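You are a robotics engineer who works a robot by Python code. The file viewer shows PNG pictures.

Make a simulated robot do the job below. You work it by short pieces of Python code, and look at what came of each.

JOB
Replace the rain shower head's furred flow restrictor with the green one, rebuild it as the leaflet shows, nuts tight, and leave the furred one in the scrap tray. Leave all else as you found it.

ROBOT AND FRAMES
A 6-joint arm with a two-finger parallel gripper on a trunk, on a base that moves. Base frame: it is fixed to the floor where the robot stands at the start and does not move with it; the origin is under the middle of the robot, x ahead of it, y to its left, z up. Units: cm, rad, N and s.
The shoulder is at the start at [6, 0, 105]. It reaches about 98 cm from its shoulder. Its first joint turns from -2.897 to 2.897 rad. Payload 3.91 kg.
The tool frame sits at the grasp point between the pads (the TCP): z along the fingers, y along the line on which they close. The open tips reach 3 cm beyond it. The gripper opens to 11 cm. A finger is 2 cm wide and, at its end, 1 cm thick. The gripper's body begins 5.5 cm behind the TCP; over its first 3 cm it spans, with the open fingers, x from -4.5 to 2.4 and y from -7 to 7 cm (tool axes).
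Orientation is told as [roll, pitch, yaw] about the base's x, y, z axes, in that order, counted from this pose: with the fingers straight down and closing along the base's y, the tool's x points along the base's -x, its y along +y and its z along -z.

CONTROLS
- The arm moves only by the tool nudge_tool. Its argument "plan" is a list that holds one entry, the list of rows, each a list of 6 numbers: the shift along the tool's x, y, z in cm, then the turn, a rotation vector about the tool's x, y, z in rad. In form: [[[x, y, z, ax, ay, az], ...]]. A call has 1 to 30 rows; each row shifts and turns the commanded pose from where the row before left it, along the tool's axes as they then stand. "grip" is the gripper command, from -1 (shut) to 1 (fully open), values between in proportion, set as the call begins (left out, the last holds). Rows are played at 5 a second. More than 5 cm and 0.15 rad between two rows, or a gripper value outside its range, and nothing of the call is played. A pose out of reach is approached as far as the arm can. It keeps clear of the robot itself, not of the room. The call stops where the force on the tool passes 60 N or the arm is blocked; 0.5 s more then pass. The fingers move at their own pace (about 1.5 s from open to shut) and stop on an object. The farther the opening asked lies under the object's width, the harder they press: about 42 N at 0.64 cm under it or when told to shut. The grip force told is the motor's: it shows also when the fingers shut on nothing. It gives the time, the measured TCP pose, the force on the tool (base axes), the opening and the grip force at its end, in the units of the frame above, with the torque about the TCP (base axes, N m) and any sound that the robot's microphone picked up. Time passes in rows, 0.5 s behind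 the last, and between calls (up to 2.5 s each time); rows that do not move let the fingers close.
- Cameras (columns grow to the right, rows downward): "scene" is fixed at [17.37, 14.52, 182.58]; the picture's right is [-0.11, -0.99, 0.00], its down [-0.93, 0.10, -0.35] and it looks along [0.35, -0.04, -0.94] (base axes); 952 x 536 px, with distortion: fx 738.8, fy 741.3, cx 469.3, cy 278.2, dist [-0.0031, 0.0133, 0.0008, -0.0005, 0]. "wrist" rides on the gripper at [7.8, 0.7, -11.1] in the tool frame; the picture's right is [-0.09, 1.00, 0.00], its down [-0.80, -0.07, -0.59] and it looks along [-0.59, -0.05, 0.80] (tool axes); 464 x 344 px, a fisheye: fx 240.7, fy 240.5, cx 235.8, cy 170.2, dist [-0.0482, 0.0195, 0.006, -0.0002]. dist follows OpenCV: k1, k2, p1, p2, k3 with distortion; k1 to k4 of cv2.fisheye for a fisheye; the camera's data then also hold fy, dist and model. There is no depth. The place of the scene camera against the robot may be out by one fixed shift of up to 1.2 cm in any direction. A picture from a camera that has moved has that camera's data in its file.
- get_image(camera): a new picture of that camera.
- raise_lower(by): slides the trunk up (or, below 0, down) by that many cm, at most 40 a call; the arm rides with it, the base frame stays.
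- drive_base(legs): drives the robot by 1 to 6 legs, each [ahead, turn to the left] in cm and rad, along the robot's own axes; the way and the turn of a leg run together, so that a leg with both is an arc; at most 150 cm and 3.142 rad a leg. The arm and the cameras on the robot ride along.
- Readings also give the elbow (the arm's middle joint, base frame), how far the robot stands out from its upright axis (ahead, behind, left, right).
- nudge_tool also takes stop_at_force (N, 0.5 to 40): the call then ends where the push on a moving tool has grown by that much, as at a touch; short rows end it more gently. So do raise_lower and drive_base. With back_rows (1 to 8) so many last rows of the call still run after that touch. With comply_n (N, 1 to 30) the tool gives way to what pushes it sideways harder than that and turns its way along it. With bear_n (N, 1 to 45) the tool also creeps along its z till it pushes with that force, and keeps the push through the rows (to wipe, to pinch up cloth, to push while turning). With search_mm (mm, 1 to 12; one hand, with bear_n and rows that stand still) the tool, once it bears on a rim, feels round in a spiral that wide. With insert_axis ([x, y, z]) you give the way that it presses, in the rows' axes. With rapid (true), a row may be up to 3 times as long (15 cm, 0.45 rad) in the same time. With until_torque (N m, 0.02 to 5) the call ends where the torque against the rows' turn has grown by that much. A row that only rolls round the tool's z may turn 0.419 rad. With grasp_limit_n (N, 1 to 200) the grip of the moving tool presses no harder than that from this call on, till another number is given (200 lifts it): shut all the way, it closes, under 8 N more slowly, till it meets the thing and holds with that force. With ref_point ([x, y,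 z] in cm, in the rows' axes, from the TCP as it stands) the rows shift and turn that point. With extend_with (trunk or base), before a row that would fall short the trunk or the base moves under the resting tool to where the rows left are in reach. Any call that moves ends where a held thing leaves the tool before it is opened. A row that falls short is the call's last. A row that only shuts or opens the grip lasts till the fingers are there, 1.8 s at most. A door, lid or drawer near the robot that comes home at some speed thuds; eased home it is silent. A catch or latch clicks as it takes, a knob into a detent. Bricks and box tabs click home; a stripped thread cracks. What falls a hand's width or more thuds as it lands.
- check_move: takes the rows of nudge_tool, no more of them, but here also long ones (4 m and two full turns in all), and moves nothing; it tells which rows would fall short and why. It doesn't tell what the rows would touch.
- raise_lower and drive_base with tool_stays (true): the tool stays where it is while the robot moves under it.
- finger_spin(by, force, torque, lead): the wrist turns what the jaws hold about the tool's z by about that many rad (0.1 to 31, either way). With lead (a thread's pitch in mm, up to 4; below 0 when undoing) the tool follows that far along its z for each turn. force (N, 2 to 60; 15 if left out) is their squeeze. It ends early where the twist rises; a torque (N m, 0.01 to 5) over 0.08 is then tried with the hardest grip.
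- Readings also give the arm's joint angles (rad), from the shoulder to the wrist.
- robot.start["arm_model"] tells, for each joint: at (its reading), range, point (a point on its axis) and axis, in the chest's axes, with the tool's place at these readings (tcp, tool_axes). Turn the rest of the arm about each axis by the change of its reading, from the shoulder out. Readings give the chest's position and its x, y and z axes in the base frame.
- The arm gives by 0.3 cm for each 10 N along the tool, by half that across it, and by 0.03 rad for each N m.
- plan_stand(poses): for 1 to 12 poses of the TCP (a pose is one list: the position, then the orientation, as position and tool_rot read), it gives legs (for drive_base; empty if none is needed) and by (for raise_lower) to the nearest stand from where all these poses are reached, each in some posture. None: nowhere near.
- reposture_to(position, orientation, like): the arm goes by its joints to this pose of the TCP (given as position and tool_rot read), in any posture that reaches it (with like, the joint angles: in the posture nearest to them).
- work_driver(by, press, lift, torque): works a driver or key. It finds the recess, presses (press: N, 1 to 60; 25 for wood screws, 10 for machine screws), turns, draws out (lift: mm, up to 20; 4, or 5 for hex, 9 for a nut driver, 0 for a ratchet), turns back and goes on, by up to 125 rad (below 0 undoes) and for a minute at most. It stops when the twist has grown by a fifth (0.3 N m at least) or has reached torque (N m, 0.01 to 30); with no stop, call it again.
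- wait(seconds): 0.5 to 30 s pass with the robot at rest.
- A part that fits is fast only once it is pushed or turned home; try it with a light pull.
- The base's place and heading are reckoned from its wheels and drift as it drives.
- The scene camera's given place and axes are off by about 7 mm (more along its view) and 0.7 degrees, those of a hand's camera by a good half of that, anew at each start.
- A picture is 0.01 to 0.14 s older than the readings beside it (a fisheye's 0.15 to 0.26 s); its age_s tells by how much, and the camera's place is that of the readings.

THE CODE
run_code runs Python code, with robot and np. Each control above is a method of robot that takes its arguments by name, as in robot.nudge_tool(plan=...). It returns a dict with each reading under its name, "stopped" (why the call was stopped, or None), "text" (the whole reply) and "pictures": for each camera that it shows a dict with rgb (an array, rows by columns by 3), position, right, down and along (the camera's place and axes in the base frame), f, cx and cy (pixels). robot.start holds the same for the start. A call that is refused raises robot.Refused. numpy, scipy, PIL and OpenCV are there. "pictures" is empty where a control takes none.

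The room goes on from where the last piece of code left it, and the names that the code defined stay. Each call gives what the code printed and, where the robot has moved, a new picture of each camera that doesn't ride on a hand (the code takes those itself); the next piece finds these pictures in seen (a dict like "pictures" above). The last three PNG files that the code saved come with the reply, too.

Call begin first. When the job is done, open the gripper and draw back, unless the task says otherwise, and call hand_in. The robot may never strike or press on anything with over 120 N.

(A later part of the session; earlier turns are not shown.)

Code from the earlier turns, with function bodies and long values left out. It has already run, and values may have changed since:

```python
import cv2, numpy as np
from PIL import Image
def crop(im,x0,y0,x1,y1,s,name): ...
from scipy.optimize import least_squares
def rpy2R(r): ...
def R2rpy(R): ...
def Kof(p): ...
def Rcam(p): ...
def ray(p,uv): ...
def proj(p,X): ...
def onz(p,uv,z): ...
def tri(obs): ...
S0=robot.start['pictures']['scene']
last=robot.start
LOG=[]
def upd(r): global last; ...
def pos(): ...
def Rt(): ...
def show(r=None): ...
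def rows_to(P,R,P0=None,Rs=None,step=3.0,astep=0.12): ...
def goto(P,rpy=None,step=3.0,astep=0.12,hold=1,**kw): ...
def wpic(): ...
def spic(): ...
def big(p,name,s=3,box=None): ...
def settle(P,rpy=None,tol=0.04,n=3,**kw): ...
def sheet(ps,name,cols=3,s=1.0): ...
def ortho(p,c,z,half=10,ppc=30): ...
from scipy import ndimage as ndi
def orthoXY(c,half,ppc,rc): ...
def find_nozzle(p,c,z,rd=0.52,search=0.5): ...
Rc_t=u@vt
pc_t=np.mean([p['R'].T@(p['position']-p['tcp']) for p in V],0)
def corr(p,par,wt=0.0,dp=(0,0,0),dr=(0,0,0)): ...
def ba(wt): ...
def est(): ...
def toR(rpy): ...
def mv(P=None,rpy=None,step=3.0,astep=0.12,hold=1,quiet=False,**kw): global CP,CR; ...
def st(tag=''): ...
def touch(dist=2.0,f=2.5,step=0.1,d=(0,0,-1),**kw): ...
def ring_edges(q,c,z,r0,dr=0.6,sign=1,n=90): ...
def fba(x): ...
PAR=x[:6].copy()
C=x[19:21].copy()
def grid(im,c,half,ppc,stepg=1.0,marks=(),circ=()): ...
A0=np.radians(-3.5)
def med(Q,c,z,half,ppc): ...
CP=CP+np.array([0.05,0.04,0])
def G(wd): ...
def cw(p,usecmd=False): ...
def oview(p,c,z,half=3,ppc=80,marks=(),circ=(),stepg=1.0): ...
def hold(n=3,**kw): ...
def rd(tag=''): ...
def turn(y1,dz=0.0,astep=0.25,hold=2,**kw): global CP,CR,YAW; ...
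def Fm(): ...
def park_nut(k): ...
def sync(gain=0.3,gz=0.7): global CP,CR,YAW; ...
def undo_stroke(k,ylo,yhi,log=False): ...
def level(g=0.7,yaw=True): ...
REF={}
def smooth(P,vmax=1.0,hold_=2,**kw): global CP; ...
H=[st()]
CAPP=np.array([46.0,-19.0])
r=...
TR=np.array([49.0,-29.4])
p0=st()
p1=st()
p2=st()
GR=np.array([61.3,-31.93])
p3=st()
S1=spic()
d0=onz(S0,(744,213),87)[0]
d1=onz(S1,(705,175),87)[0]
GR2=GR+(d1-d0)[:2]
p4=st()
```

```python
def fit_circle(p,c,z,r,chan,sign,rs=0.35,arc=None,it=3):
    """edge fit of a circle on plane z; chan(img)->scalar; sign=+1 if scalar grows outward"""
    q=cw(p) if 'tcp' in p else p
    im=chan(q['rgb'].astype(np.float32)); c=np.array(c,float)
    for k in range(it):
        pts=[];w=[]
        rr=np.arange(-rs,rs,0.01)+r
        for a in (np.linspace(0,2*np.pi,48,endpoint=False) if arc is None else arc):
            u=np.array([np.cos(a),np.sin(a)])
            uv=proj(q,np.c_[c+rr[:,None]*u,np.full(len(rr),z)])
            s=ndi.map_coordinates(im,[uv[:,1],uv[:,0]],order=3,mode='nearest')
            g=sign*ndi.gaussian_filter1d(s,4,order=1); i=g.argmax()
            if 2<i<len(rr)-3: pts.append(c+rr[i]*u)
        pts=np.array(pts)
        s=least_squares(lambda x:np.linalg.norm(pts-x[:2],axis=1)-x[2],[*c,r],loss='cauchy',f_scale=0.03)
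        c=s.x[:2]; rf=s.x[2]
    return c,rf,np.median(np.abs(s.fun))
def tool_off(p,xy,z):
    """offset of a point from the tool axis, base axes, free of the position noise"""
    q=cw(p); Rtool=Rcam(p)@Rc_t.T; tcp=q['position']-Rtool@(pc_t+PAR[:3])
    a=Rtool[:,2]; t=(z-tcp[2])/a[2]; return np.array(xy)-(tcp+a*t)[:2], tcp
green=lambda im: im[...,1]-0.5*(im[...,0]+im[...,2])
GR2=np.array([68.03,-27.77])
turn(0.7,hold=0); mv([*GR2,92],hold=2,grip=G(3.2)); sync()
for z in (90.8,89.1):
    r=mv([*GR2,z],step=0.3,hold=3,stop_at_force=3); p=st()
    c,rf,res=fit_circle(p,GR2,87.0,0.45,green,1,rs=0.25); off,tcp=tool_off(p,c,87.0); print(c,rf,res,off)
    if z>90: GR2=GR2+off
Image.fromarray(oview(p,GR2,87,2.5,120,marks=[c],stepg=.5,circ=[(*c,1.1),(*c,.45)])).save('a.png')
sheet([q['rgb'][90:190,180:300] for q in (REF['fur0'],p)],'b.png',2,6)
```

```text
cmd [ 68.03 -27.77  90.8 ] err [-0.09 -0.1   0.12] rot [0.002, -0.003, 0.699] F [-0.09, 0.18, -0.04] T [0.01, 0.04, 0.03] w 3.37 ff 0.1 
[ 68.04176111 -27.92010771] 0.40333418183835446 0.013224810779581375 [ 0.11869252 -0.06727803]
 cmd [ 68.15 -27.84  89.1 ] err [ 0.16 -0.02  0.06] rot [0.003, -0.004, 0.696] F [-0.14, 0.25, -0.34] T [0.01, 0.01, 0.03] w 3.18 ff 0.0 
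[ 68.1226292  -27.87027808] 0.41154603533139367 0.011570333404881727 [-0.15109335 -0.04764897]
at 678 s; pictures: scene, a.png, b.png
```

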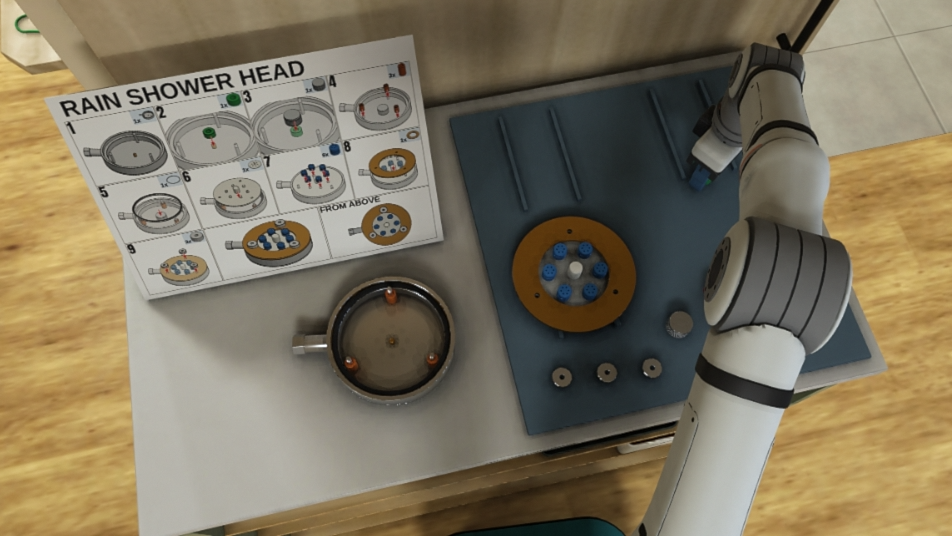

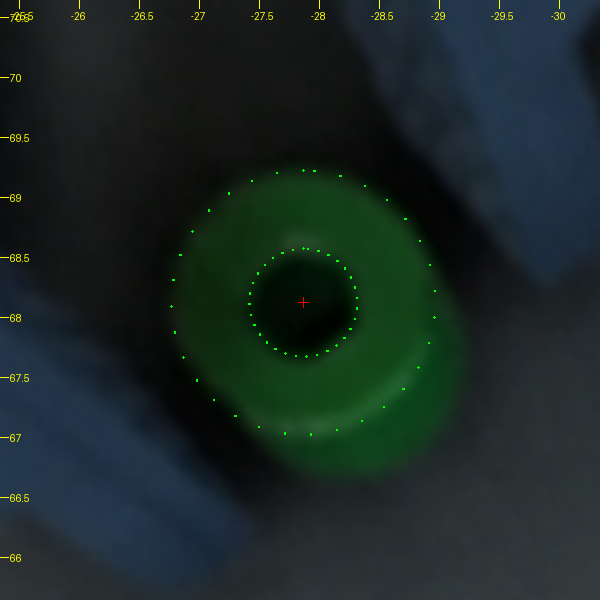

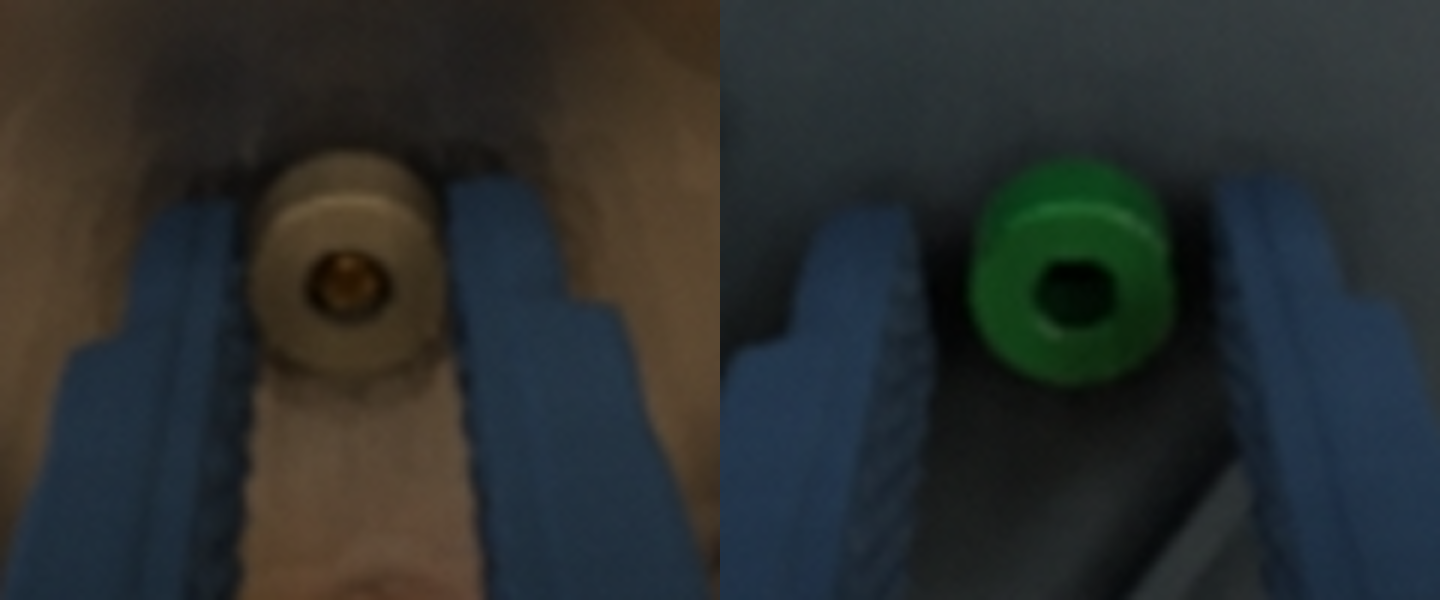

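```python
mv(CP+[-0.08,-0.03,0],hold=2)
hold(8,grip=-1,grasp_limit_n=15); pgh=st(); GZ=CP[2]
mv(CP+[0,0,2],step=0.5,hold=0); mv([*GR2,97.5],hold=1); turn(A0,hold=1)
mv([*C,97.5],hold=2); level(0.6); st(); sync(0.5)
mv([*C,93.5],hold=3); pa=st(); sync(0.4)
mv([*C,92.5],hold=3); pb=st(); sync(0.3)
def inhand(p,px_z,r,chan,sign,rs=0.25):
    q=cw(p); _,tcp=tool_off(p,[0,0],90); z=tcp[2]-px_z
    c,rf,res=fit_circle(p,tcp[:2],z,r,chan,sign,rs=rs); off,_=tool_off(p,c,z); return off,rf,res
lum=lambda im: im.mean(-1)
print('green',inhand(pb,2.1,0.42,green,1),inhand(pa,2.1,0.42,green,1))
print('fur',inhand(REF['fur_held'],2.1,0.42,lum,1),inhand(REF['fur0'],2.1,0.42,lum,1,0.3))
sheet([oview(p,C,z,2,120,marks=[C],stepg=.5,circ=[(*C,.33)]) for p,z in ((pa,86.5),(pb,86.5),(REF['fur_held'],86.5))],'a.png',3)
sheet([q['rgb'][70:190,180:300] for q in (REF['fur_held'],pa)],'b.png',2,6)
```

```text
cmd [ 68.07 -27.87  89.1 ] err [0.08 0.   0.03] rot [0.003, -0.002, 0.696] F [-0.01, 0.07, 0.05] T [-0.02, 0.01, 0.04] w 1.99 ff 12.5 
 cmd [48.27 19.83 97.5 ] err [ 0.26  0.04 -0.1 ] rot [0.001, -0.001, -0.061] F [-0.62, 0.44, 0.14] T [0.01, 0.02, -0.02] w 1.99 ff 12.8 
 cmd [48.27 19.83 93.5 ] err [0.2  0.1  0.22] rot [0.001, -0.001, -0.061] F [0.04, 0.07, -0.3] T [-0.01, -0.02, 0.02] w 1.99 ff 12.0 
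 cmd [48.27 19.83 92.5 ] err [ 0.09  0.03 -0.16] rot [0.001, -0.001, -0.061] F [-0.16, -0.19, -0.4] T [0.0, -0.02, -0.02] w 1.99 ff 12.5 
green (array([-0.17668897,  0.03118087]), np.float64(0.4322782647295901), np.float64(0.01023044132841136)) (array([-0.15861725,  0.03464065]), np.float64(0.4449971434743594), np.float64(0.02446825850554432))
fur (array([-0.10647025,  0.03122547]), np.float64(0.34057121237701454), np.float64(0.030596567802820024)) (array([-0.27090838,  0.02986352]), np.float64(0.45542164398277274), np.float64(0.00523088930699428))
at 692 s; pictures: scene, a.png, b.png
```

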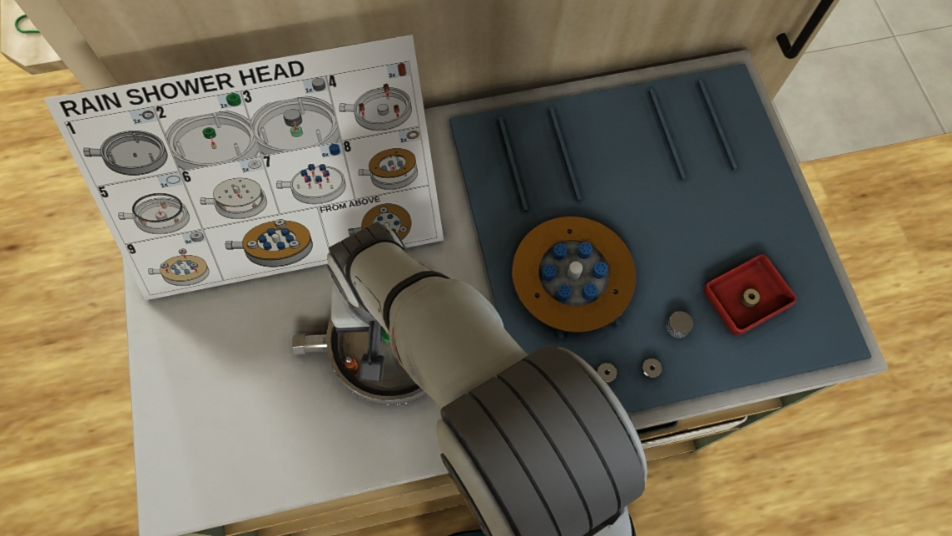

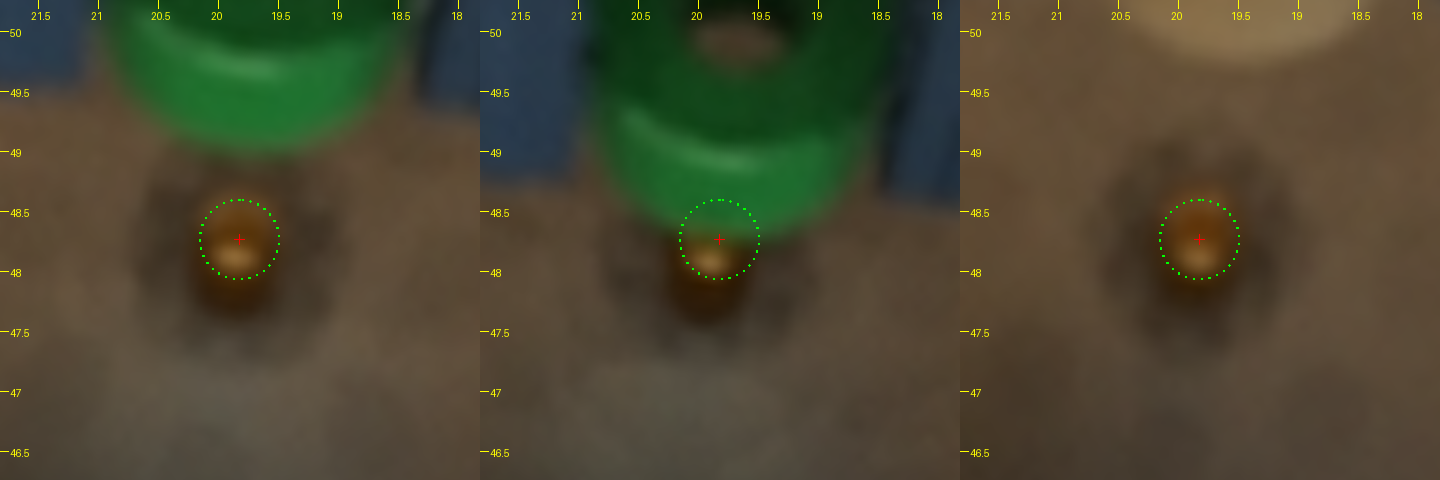

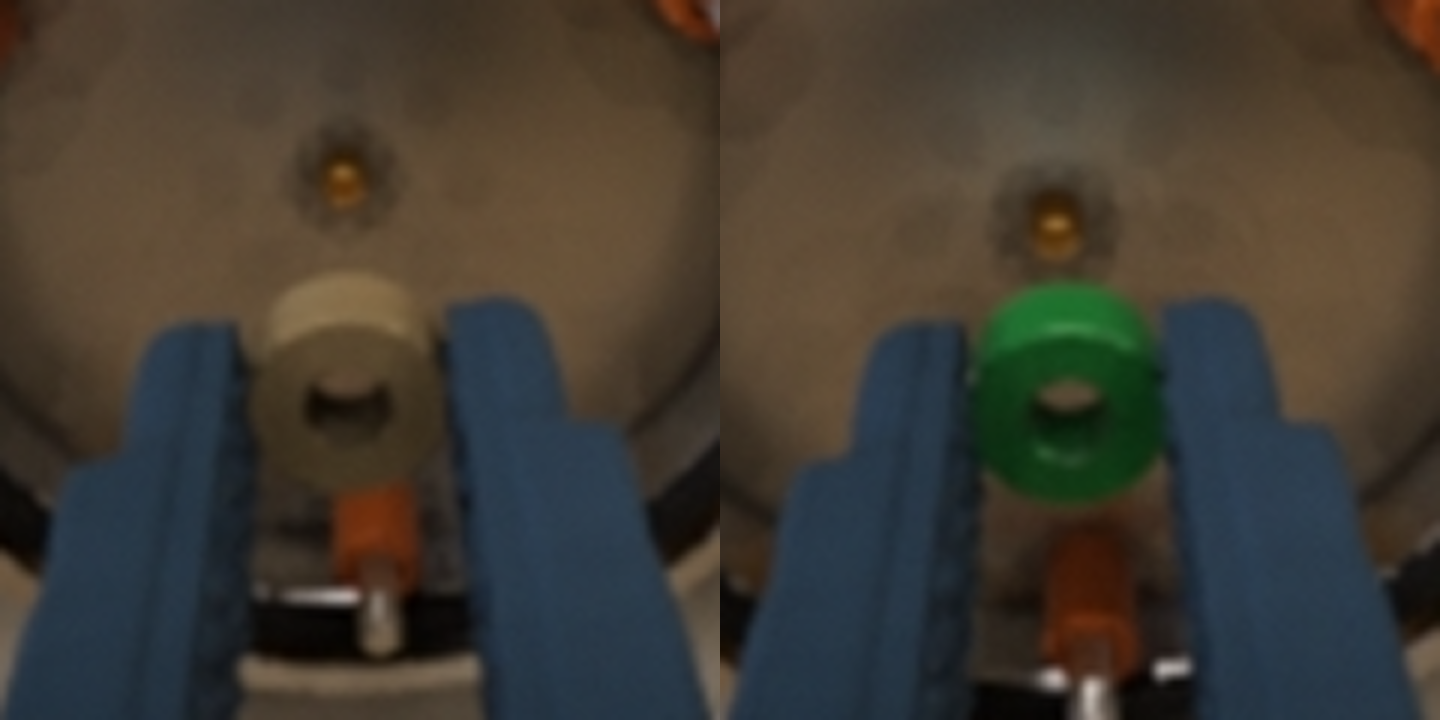

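```python
def rim_pts(q,z,R,c=None,rs=0.3):
    c=C if c is None else c
    im=q['rgb'].astype(np.float32); L=im.mean(-1); rr=np.arange(-rs,rs,0.01)+R; out=[]
    for a in np.linspace(0,2*np.pi,120,endpoint=False):
        u=np.array([np.cos(a),np.sin(a)])
        uv=proj(q,np.c_[c+rr[:,None]*u,np.full(len(rr),z)])
        if uv.min()<3 or uv[:,1].max()>180 or uv[:,0].max()>460: continue
        s=ndi.map_coordinates(L,[uv[:,1],uv[:,0]],order=3)
        col=im[int(uv[-1,1]),int(uv[-1,0])]
        if col[2]>col[0] or s[:10].mean()>35 or s[-10:].mean()<45 or s.max()>150: continue
        g=ndi.gaussian_filter1d(s,4,order=1); i=g.argmax()
        if 4<i<len(rr)-5: out.append(uv[i])
    return np.array(out)
Image.fromarray(oview(H[0],C,88.2,9,55,circ=[(*C,7.8),(*C,8.4)])).save('a.png')
for p in H+[REF['cap0'],REF['fur0'],REF['fur_held'],pa,pb]:
    q=cw(p); e=rim_pts(q,88.2,7.8); P=onz(q,e,88.2)[:,:2]
    s=least_squares(lambda x:np.linalg.norm(P-x[:2],axis=1)-x[2],[*C,7.8],loss='cauchy',f_scale=0.03)
    print(len(e),(s.x-[*C,0]).round(3),np.median(abs(s.fun)).round(3),q['position'].round(1))
```

```text
82 [0.016 0.046 7.802] 0.017 [ 40.7  20.9 106.2]
73 [-0.046  0.114  7.817] 0.018 [ 47.2  12.5 106.2]
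78 [-0.113  0.083  7.835] 0.014 [ 55.5  18.4 106.2]
82 [-0.057 -0.011  7.829] 0.02 [ 49.   27.4 106.2]
68 [-0.021  0.118  7.825] 0.015 [ 40.9  20.8 100.2]
70 [-0.025  0.073  7.794] 0.016 [ 40.9  20.9 100.1]
93 [0.11  0.016 7.819] 0.017 [ 40.9  20.8 107.1]
92 [0.065 0.013 7.841] 0.014 [ 41.   20.9 104.8]
85 [0.044 0.078 7.788] 0.012 [ 40.9  20.8 103.5]
at 692 s; pictures: a.png
```

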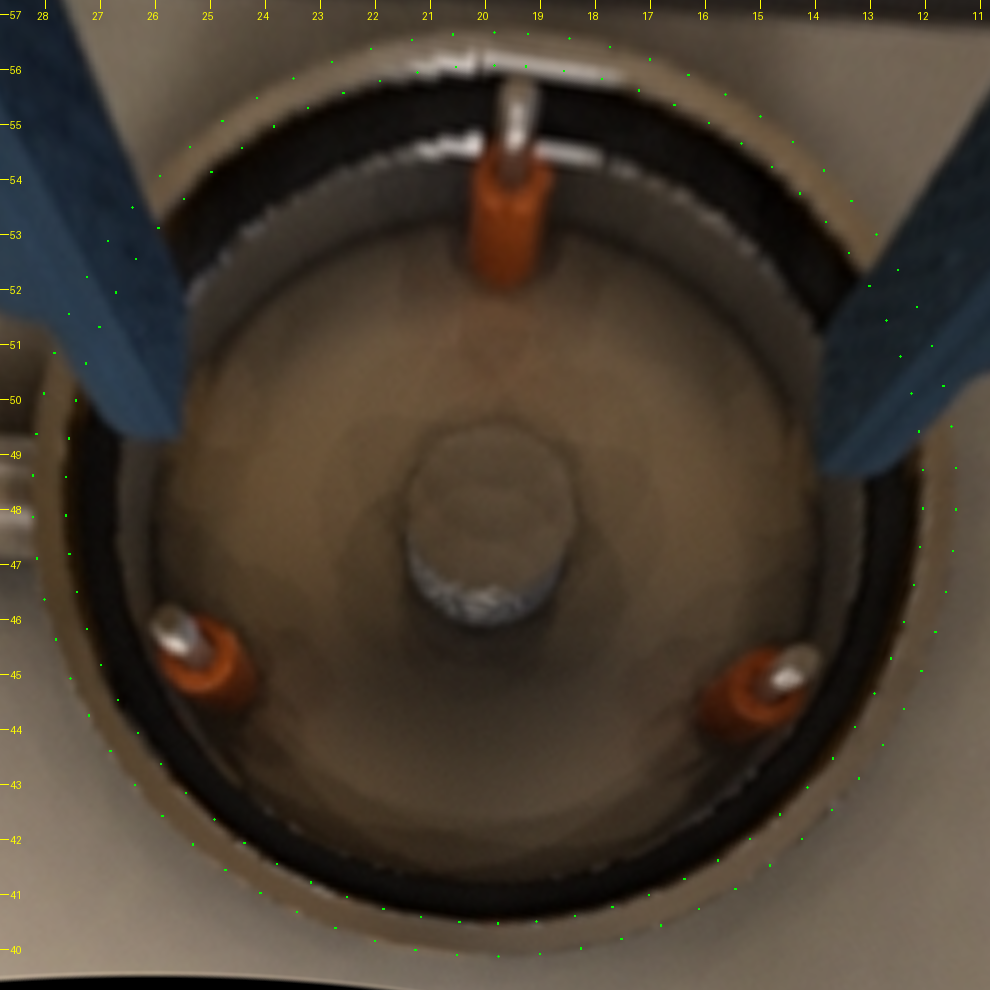

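```python
def loc(p):
    q=cw(p); e=rim_pts(q,88.2,7.8); P=onz(q,e,88.2)[:,:2]
    s=least_squares(lambda x:np.linalg.norm(P-x[:2],axis=1)-x[2],[*C,7.8],loss='cauchy',f_scale=0.03)
    k=7.815/s.x[2]; cam=q['position']; camt=np.r_[C-(s.x[:2]-cam[:2])*k,88.2+(cam[2]-88.2)*k]
    Rtool=Rcam(p)@Rc_t.T
    return camt-Rtool@(pc_t+PAR[:3])
for n in ('cap0','fur0','fur_held'): print(n,loc(REF[n]).round(3),REF[n]['cmd'].round(2))
print(loc(pa).round(3),loc(pb).round(3))
def servo(T,z,n=3,tol=0.025):
    global CP
    for i in range(n):
        mv([*T,z],step=0.4,hold=3,stop_at_force=3); p=wpic(); l=loc(p); print('  loc',l.round(3),'F',Fm())
        d=l[:2]-T
        if np.abs(d).max()<tol or last['stopped']: break
        CP[:2]+=d*0.9
    return p
TG=loc(REF['fur0'])[:2]+[-0.12,0]; print(TG)
p=servo(TG,90.4)
```

```text
cap0 [48.343 19.815 88.993] [48.27 19.83 88.99]
fur0 [48.408 19.805 89.017] [48.27 19.83 88.9 ]
fur_held [48.297 19.821 95.96 ] [48.27 19.83 96.  ]
[48.432 19.929 93.667] [48.283 19.804 92.386]
[48.28811527 19.80480815]
  loc [48.24  19.824 90.497] F [-0.16  0.03  0.08]
  loc [48.364 19.805 90.482] F [-0.23 -0.03  0.31]
  loc [48.257 19.745 90.528] F [-0.15 -0.08  0.  ]
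at 696 s; pictures: scene
```

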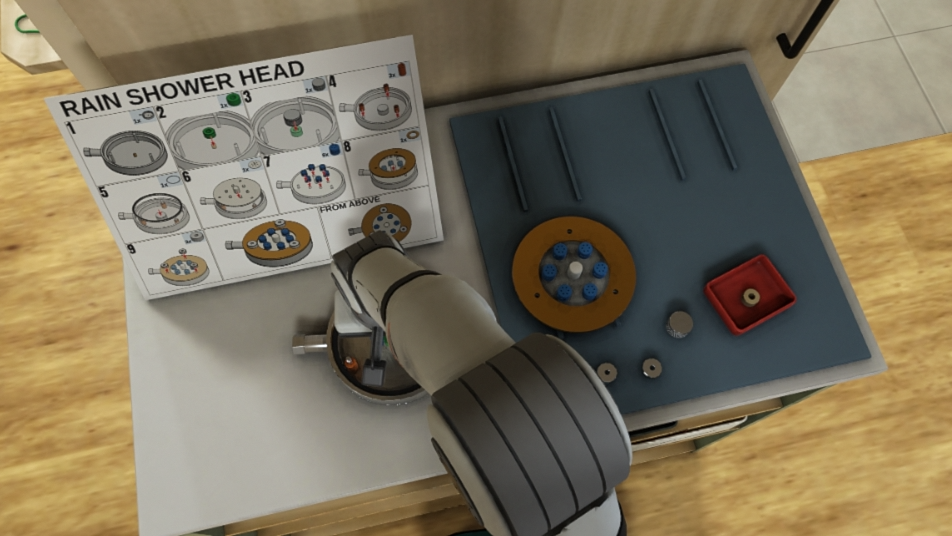

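```python
e=touch(1.9,f=2.5,step=0.08); p=wpic(); print(loc(p).round(3)); hold(3); rd()
sheet([q['rgb'][90:190,180:300] for q in (REF['fur0'],p)],'b.png',2,6)
```

```text
touch True [48.25 19.75 88.88] F [-0.2, 0.0, 1.3] T [0.01, 0.02, -0.04] w 1.99
[48.272 19.767 88.933]
 p [48.31, 19.71, 88.99] rot [0.002, -0.001, -0.061] F [-0.38, 0.04, 0.36] T [-0.02, 0.02, -0.02] w 1.99 ff 12.1 []
at 702 s; pictures: scene, b.png
```

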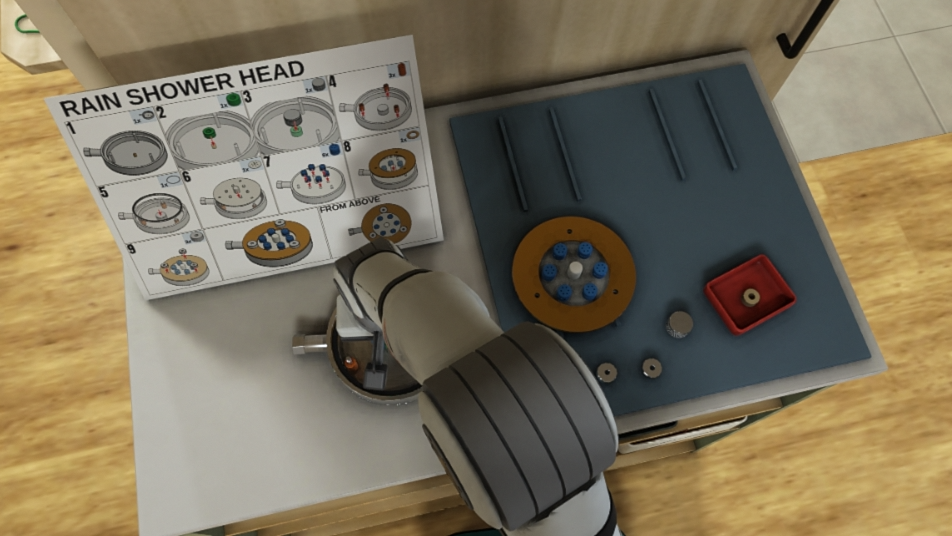

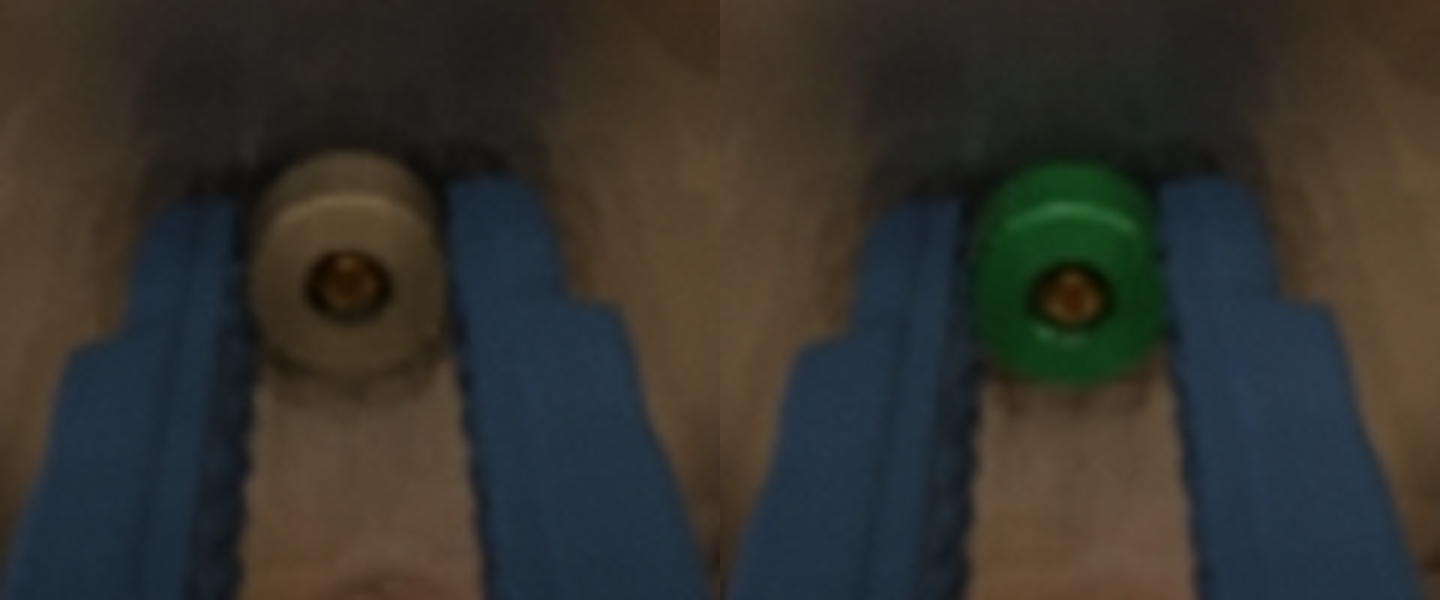

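```python
mv(CP-[0,0,0.12],hold=3); rd('seat'); mv(CP+[0,0,0.08],hold=1)
hold(4,grip=G(3.4)); mv(CP+[0,0,2.5],step=0.6,hold=0); mv([*C,94],hold=3); pgi=st(); sync(0.3,0.7)
mv([*C,97.5],hold=0,grip=G(4.4)); mv([*CAPP,97.5],hold=1); mv([*CAPP,92],hold=3); p0=st(); sync(0.5)
mv([*CAPP,91.5],hold=2); sync(0.3,0.5)
mv([*CAPP,89.2],step=0.3,hold=3,stop_at_force=3); p1=st()
Image.fromarray(oview(pgi,C,86.85,2.5,120,marks=[C],stepg=.5,circ=[(*C,1.1)])).save('a.png')
sheet([q['rgb'][80:190,175:305] for q in (REF['cap_park'],p1)],'b.png',2,5.5)
```

```text
seat p [48.32, 19.71, 88.99] rot [0.002, -0.002, -0.061] F [-0.25, -0.1, 3.24] T [0.02, 0.03, 0.0] w 1.99 ff 12.3 [] 
 cmd [48.27 19.83 94.  ] err [-0.11  0.02  0.04] rot [0.002, -0.002, -0.061] F [-0.07, -0.18, 0.47] T [0.02, 0.0, 0.01] w 3.4 ff 0.1 
 cmd [ 46. -19.  92.] err [ 0.05 -0.05  0.04] rot [0.003, -0.001, -0.061] F [-0.07, -0.33, -0.51] T [0.04, -0.03, 0.03] w 4.4 ff 0.1 
 cmd [ 46.  -19.   89.2] err [ 0.02  0.02 -0.13] rot [0.003, -0.003, -0.061] F [-0.56, 0.13, -0.25] T [0.01, -0.01, -0.02] w 4.4 ff 0.0
at 715 s; pictures: scene, a.png, b.png
```

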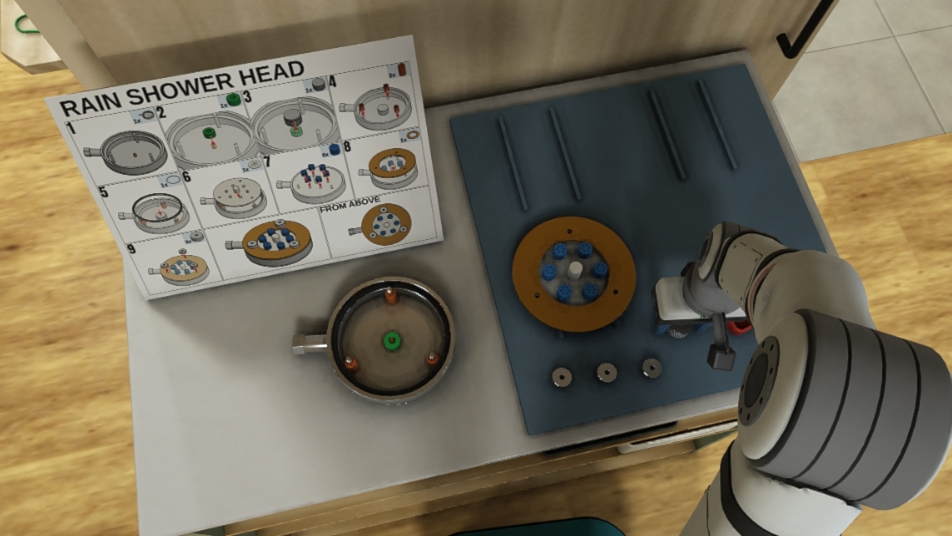

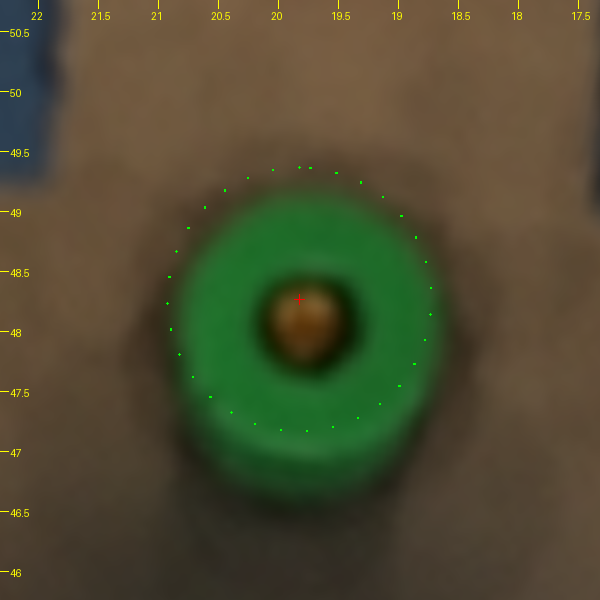

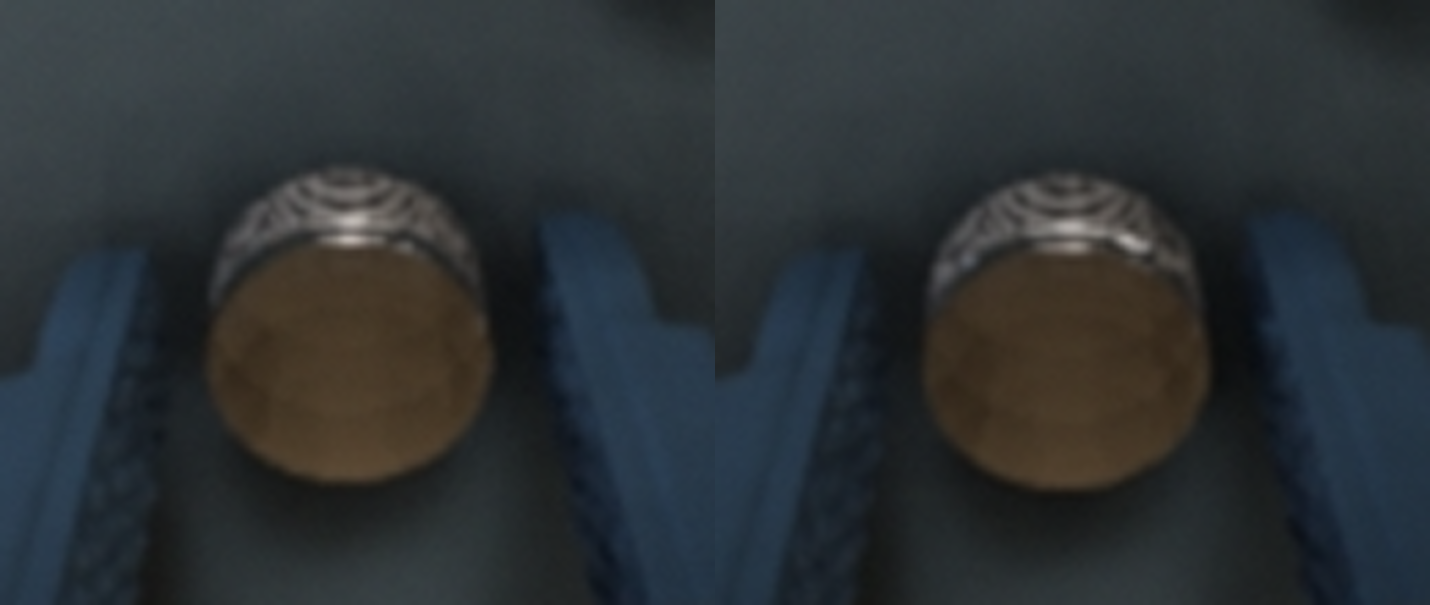

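```python
hold(8,grip=-1,grasp_limit_n=15); pc=st()
mv(CP+[0,0,2],step=0.5,hold=0); mv([*CAPP,97.5],hold=0); mv([*C,97.5],hold=1); mv([*C,93],hold=2); sync(0.4)
TC=loc(REF['cap0'])[:2]+[-0.05,0]
p=servo(TC,91.0,n=3,tol=0.04)
e=touch(2.4,f=2.5,step=0.08); p=wpic(); print(loc(p).round(3)); hold(3); rd()
sheet([q['rgb'][0:200,100:380] for q in (REF['cap0'],p)],'b.png',2,2.7)
```

```text
cmd [ 46.  -19.   89.2] err [-0.    0.03 -0.18] rot [0.002, -0.001, -0.061] F [0.1, 0.08, 0.24] T [-0.01, 0.01, 0.03] w 3.15 ff 12.5 
  loc [48.276 19.859 91.01 ] F [-0.14 -0.13  0.16]
  loc [48.279 19.858 90.996] F [-0.17  0.27 -0.16]
  loc [48.281 19.714 90.994] F [-0.51 -0.13  0.03]
touch True [48.21 19.79 88.76] F [0.2, -1.3, -0.2] T [-0.05, 0.0, -0.03] w 3.15
[48.282 19.741 88.826]
 p [48.16, 19.73, 88.77] rot [0.001, 0.001, -0.062] F [-0.63, 0.23, 0.38] T [0.0, 0.03, 0.01] w 3.15 ff 12.3 []
at 735 s; pictures: scene, b.png
```

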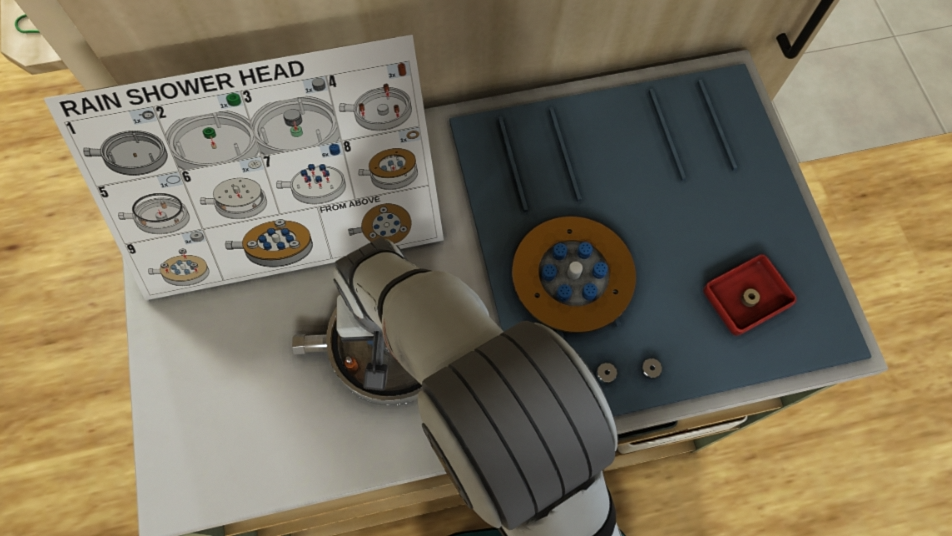

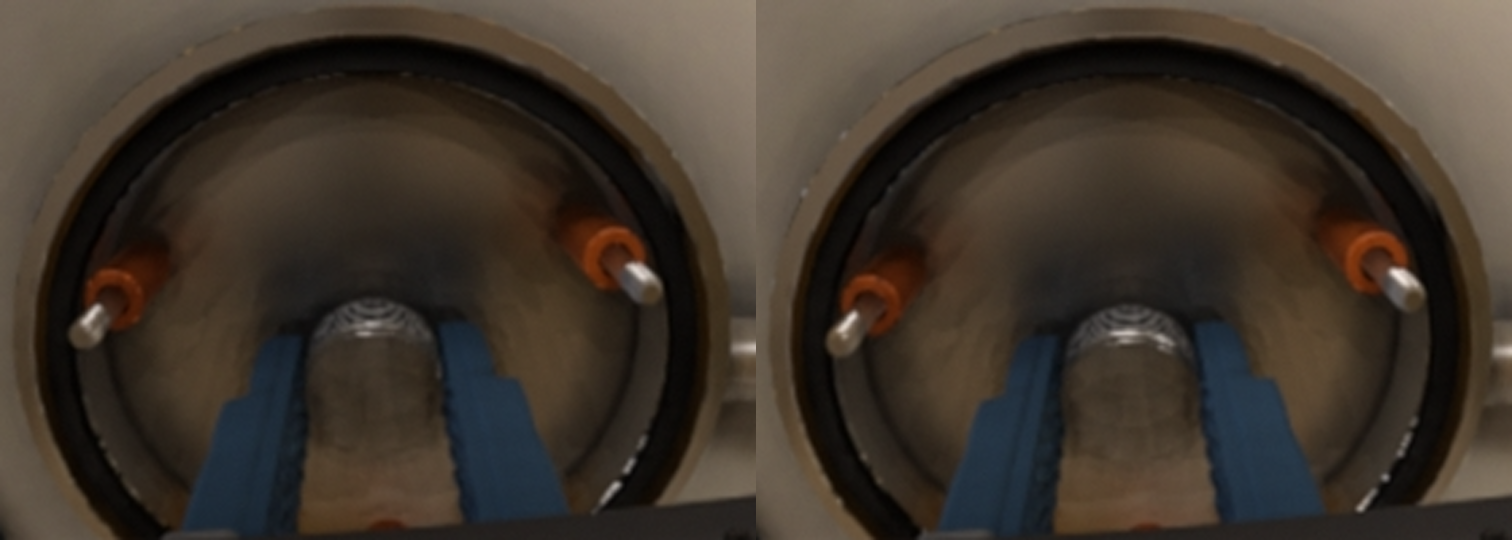

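```python
mv(CP-[0,0,0.1],hold=3); rd('seat'); mv(CP+[0,0,0.06],hold=1)
hold(4,grip=G(4.4)); mv(CP+[0,0,2.5],step=0.6,hold=0); mv([*C,95],hold=3,grip=G(9)); hold(4); ph2=st(); print(loc(ph2)); 
sheet([q['rgb'][0:200,100:380] for q in (H[0],ph2)],'b.png',2,2.7)
def cwl(p):
    q=cw(p); Rtool=Rcam(p)@Rc_t.T; q['position']=loc(p)+Rtool@(pc_t+PAR[:3]); q.pop('tcp'); return q
sheet([oview(cwl(p),C,87.5,2.5,130,marks=[C],circ=[(*C,1.6)]) for p in (H[0],ph2)],'a.png',2)
```

```text
seat p [48.16, 19.73, 88.77] rot [0.001, 0.001, -0.062] F [-0.2, -0.31, 2.95] T [-0.01, -0.02, -0.01] w 3.15 ff 12.2 [] 
 cmd [48.27 19.83 95.  ] err [-0.    0.01  0.09] rot [0.001, 0.001, -0.062] F [-0.07, -0.11, 0.2] T [-0.02, -0.01, -0.01] w 9.04 ff 0.1 
[48.27090169 19.88231374 95.04144517]
at 741 s; pictures: scene, b.png, a.png
```

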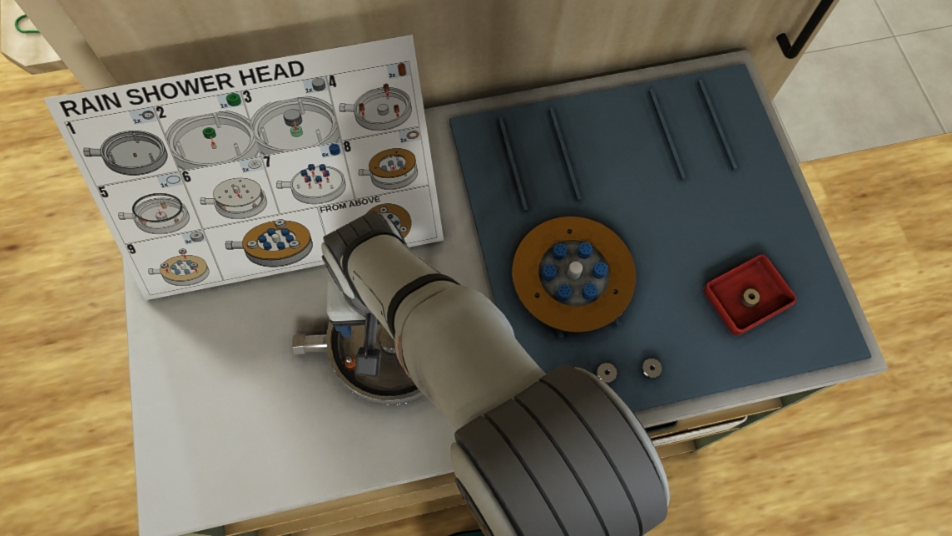

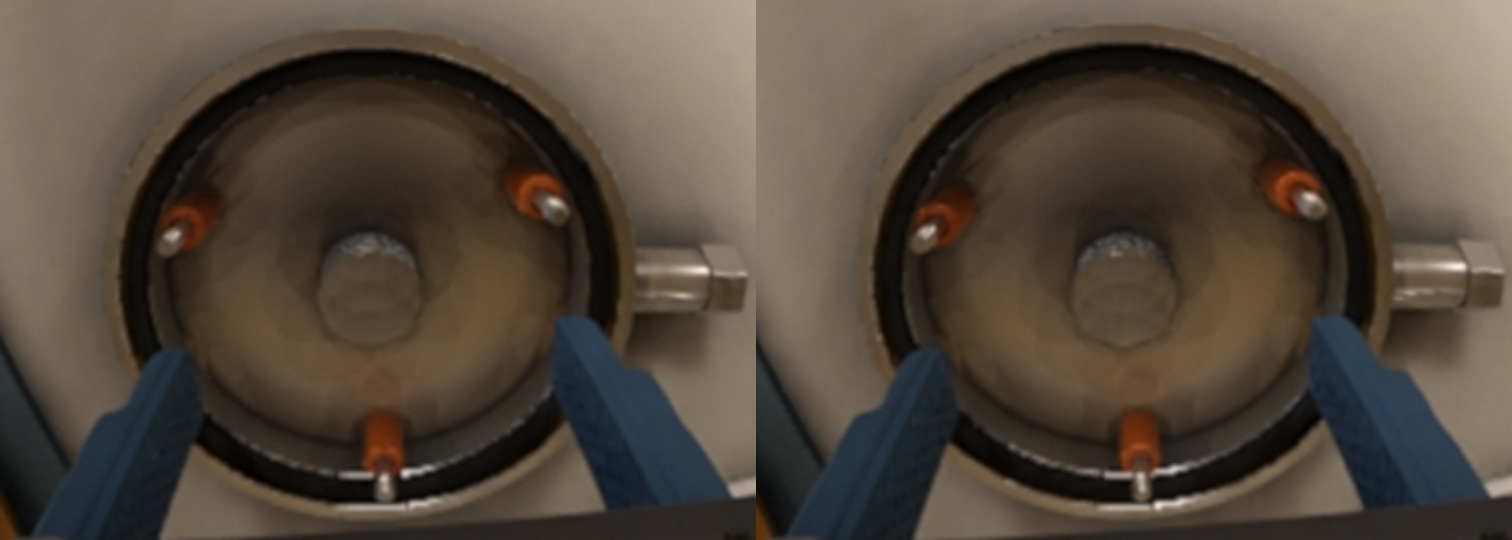

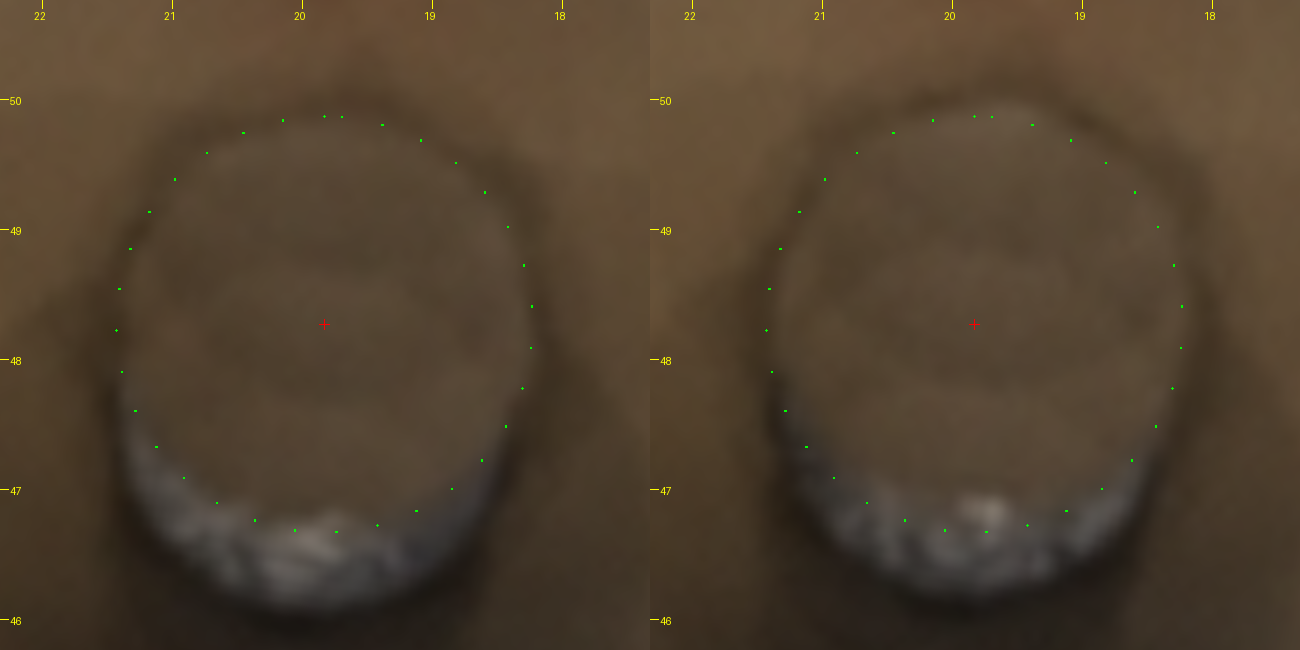

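```python
hold(3,grip=G(4.2))
turn(A0+np.pi/2,hold=1)
mv([*C,91.2],hold=1); p=servo(C,89.1,n=3,tol=0.035)
hold(8,grip=-1,grasp_limit_n=8); rd('c1'); print(loc(wpic()).round(3)); hold(4,grip=G(4.2))
mv([*C,91.2],step=0.7,hold=0); turn(A0,hold=1)
p=servo(C,89.1,n=3,tol=0.035)
hold(8,grip=-1); rd('c2'); print(loc(wpic()).round(3)); hold(4,grip=G(4.2))
mv([*C,91.5],step=0.7,hold=0); mv([*C,95],hold=3,grip=G(9)); hold(4); ph2=st(); sync()
turn(3.0,astep=0.35,hold=3); ph3=st(); turn(A0,astep=0.35)
sheet([oview(cwl(p),C,87.5,2.5,110,marks=[C],circ=[(*C,1.6)]) for p in (H[0],ph2,H[2],ph3)],'a.png',2)
```

```text
loc [48.325 19.777 89.136] F [0.13 0.02 0.18]
  loc [48.231 19.892 89.132] F [-0.13 -0.36  0.12]
  loc [48.232 19.892 89.127] F [-0.43 -0.04  0.04]
c1 p [48.22, 19.77, 89.09] rot [-0.005, 0.0, 1.506] F [0.12, -0.29, 0.02] T [0.03, 0.02, 0.0] w 3.11 ff 7.2 [] 
[48.241 19.824 89.147]
  loc [48.211 19.821 89.17 ] F [-0.13 -0.32  0.07]
  loc [48.316 19.792 89.16 ] F [ 0.21 -0.25 -0.17]
  loc [48.234 19.812 89.131] F [-0.03 -0.07 -0.14]
c2 p [48.27, 19.89, 89.16] rot [-0.001, -0.002, -0.062] F [0.0, -0.06, 0.39] T [0.0, 0.03, 0.01] w 3.17 ff 6.4 [] 
[48.275 19.82  89.16 ]
 cmd [48.27 19.83 95.  ] err [ 0.06 -0.04  0.01] rot [-0.001, -0.003, -0.062] F [-0.06, 0.04, -0.09] T [0.01, -0.02, -0.01] w 8.96 ff 0.0 
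 cmd [48.29 19.82 95.01] err [0.09 0.12 0.08] rot [-0.002, -0.002, 2.998] F [-0.08, 0.24, 0.31] T [0.02, 0.0, -0.02] w 8.96 ff 0.0
at 776 s; pictures: scene, a.png
```

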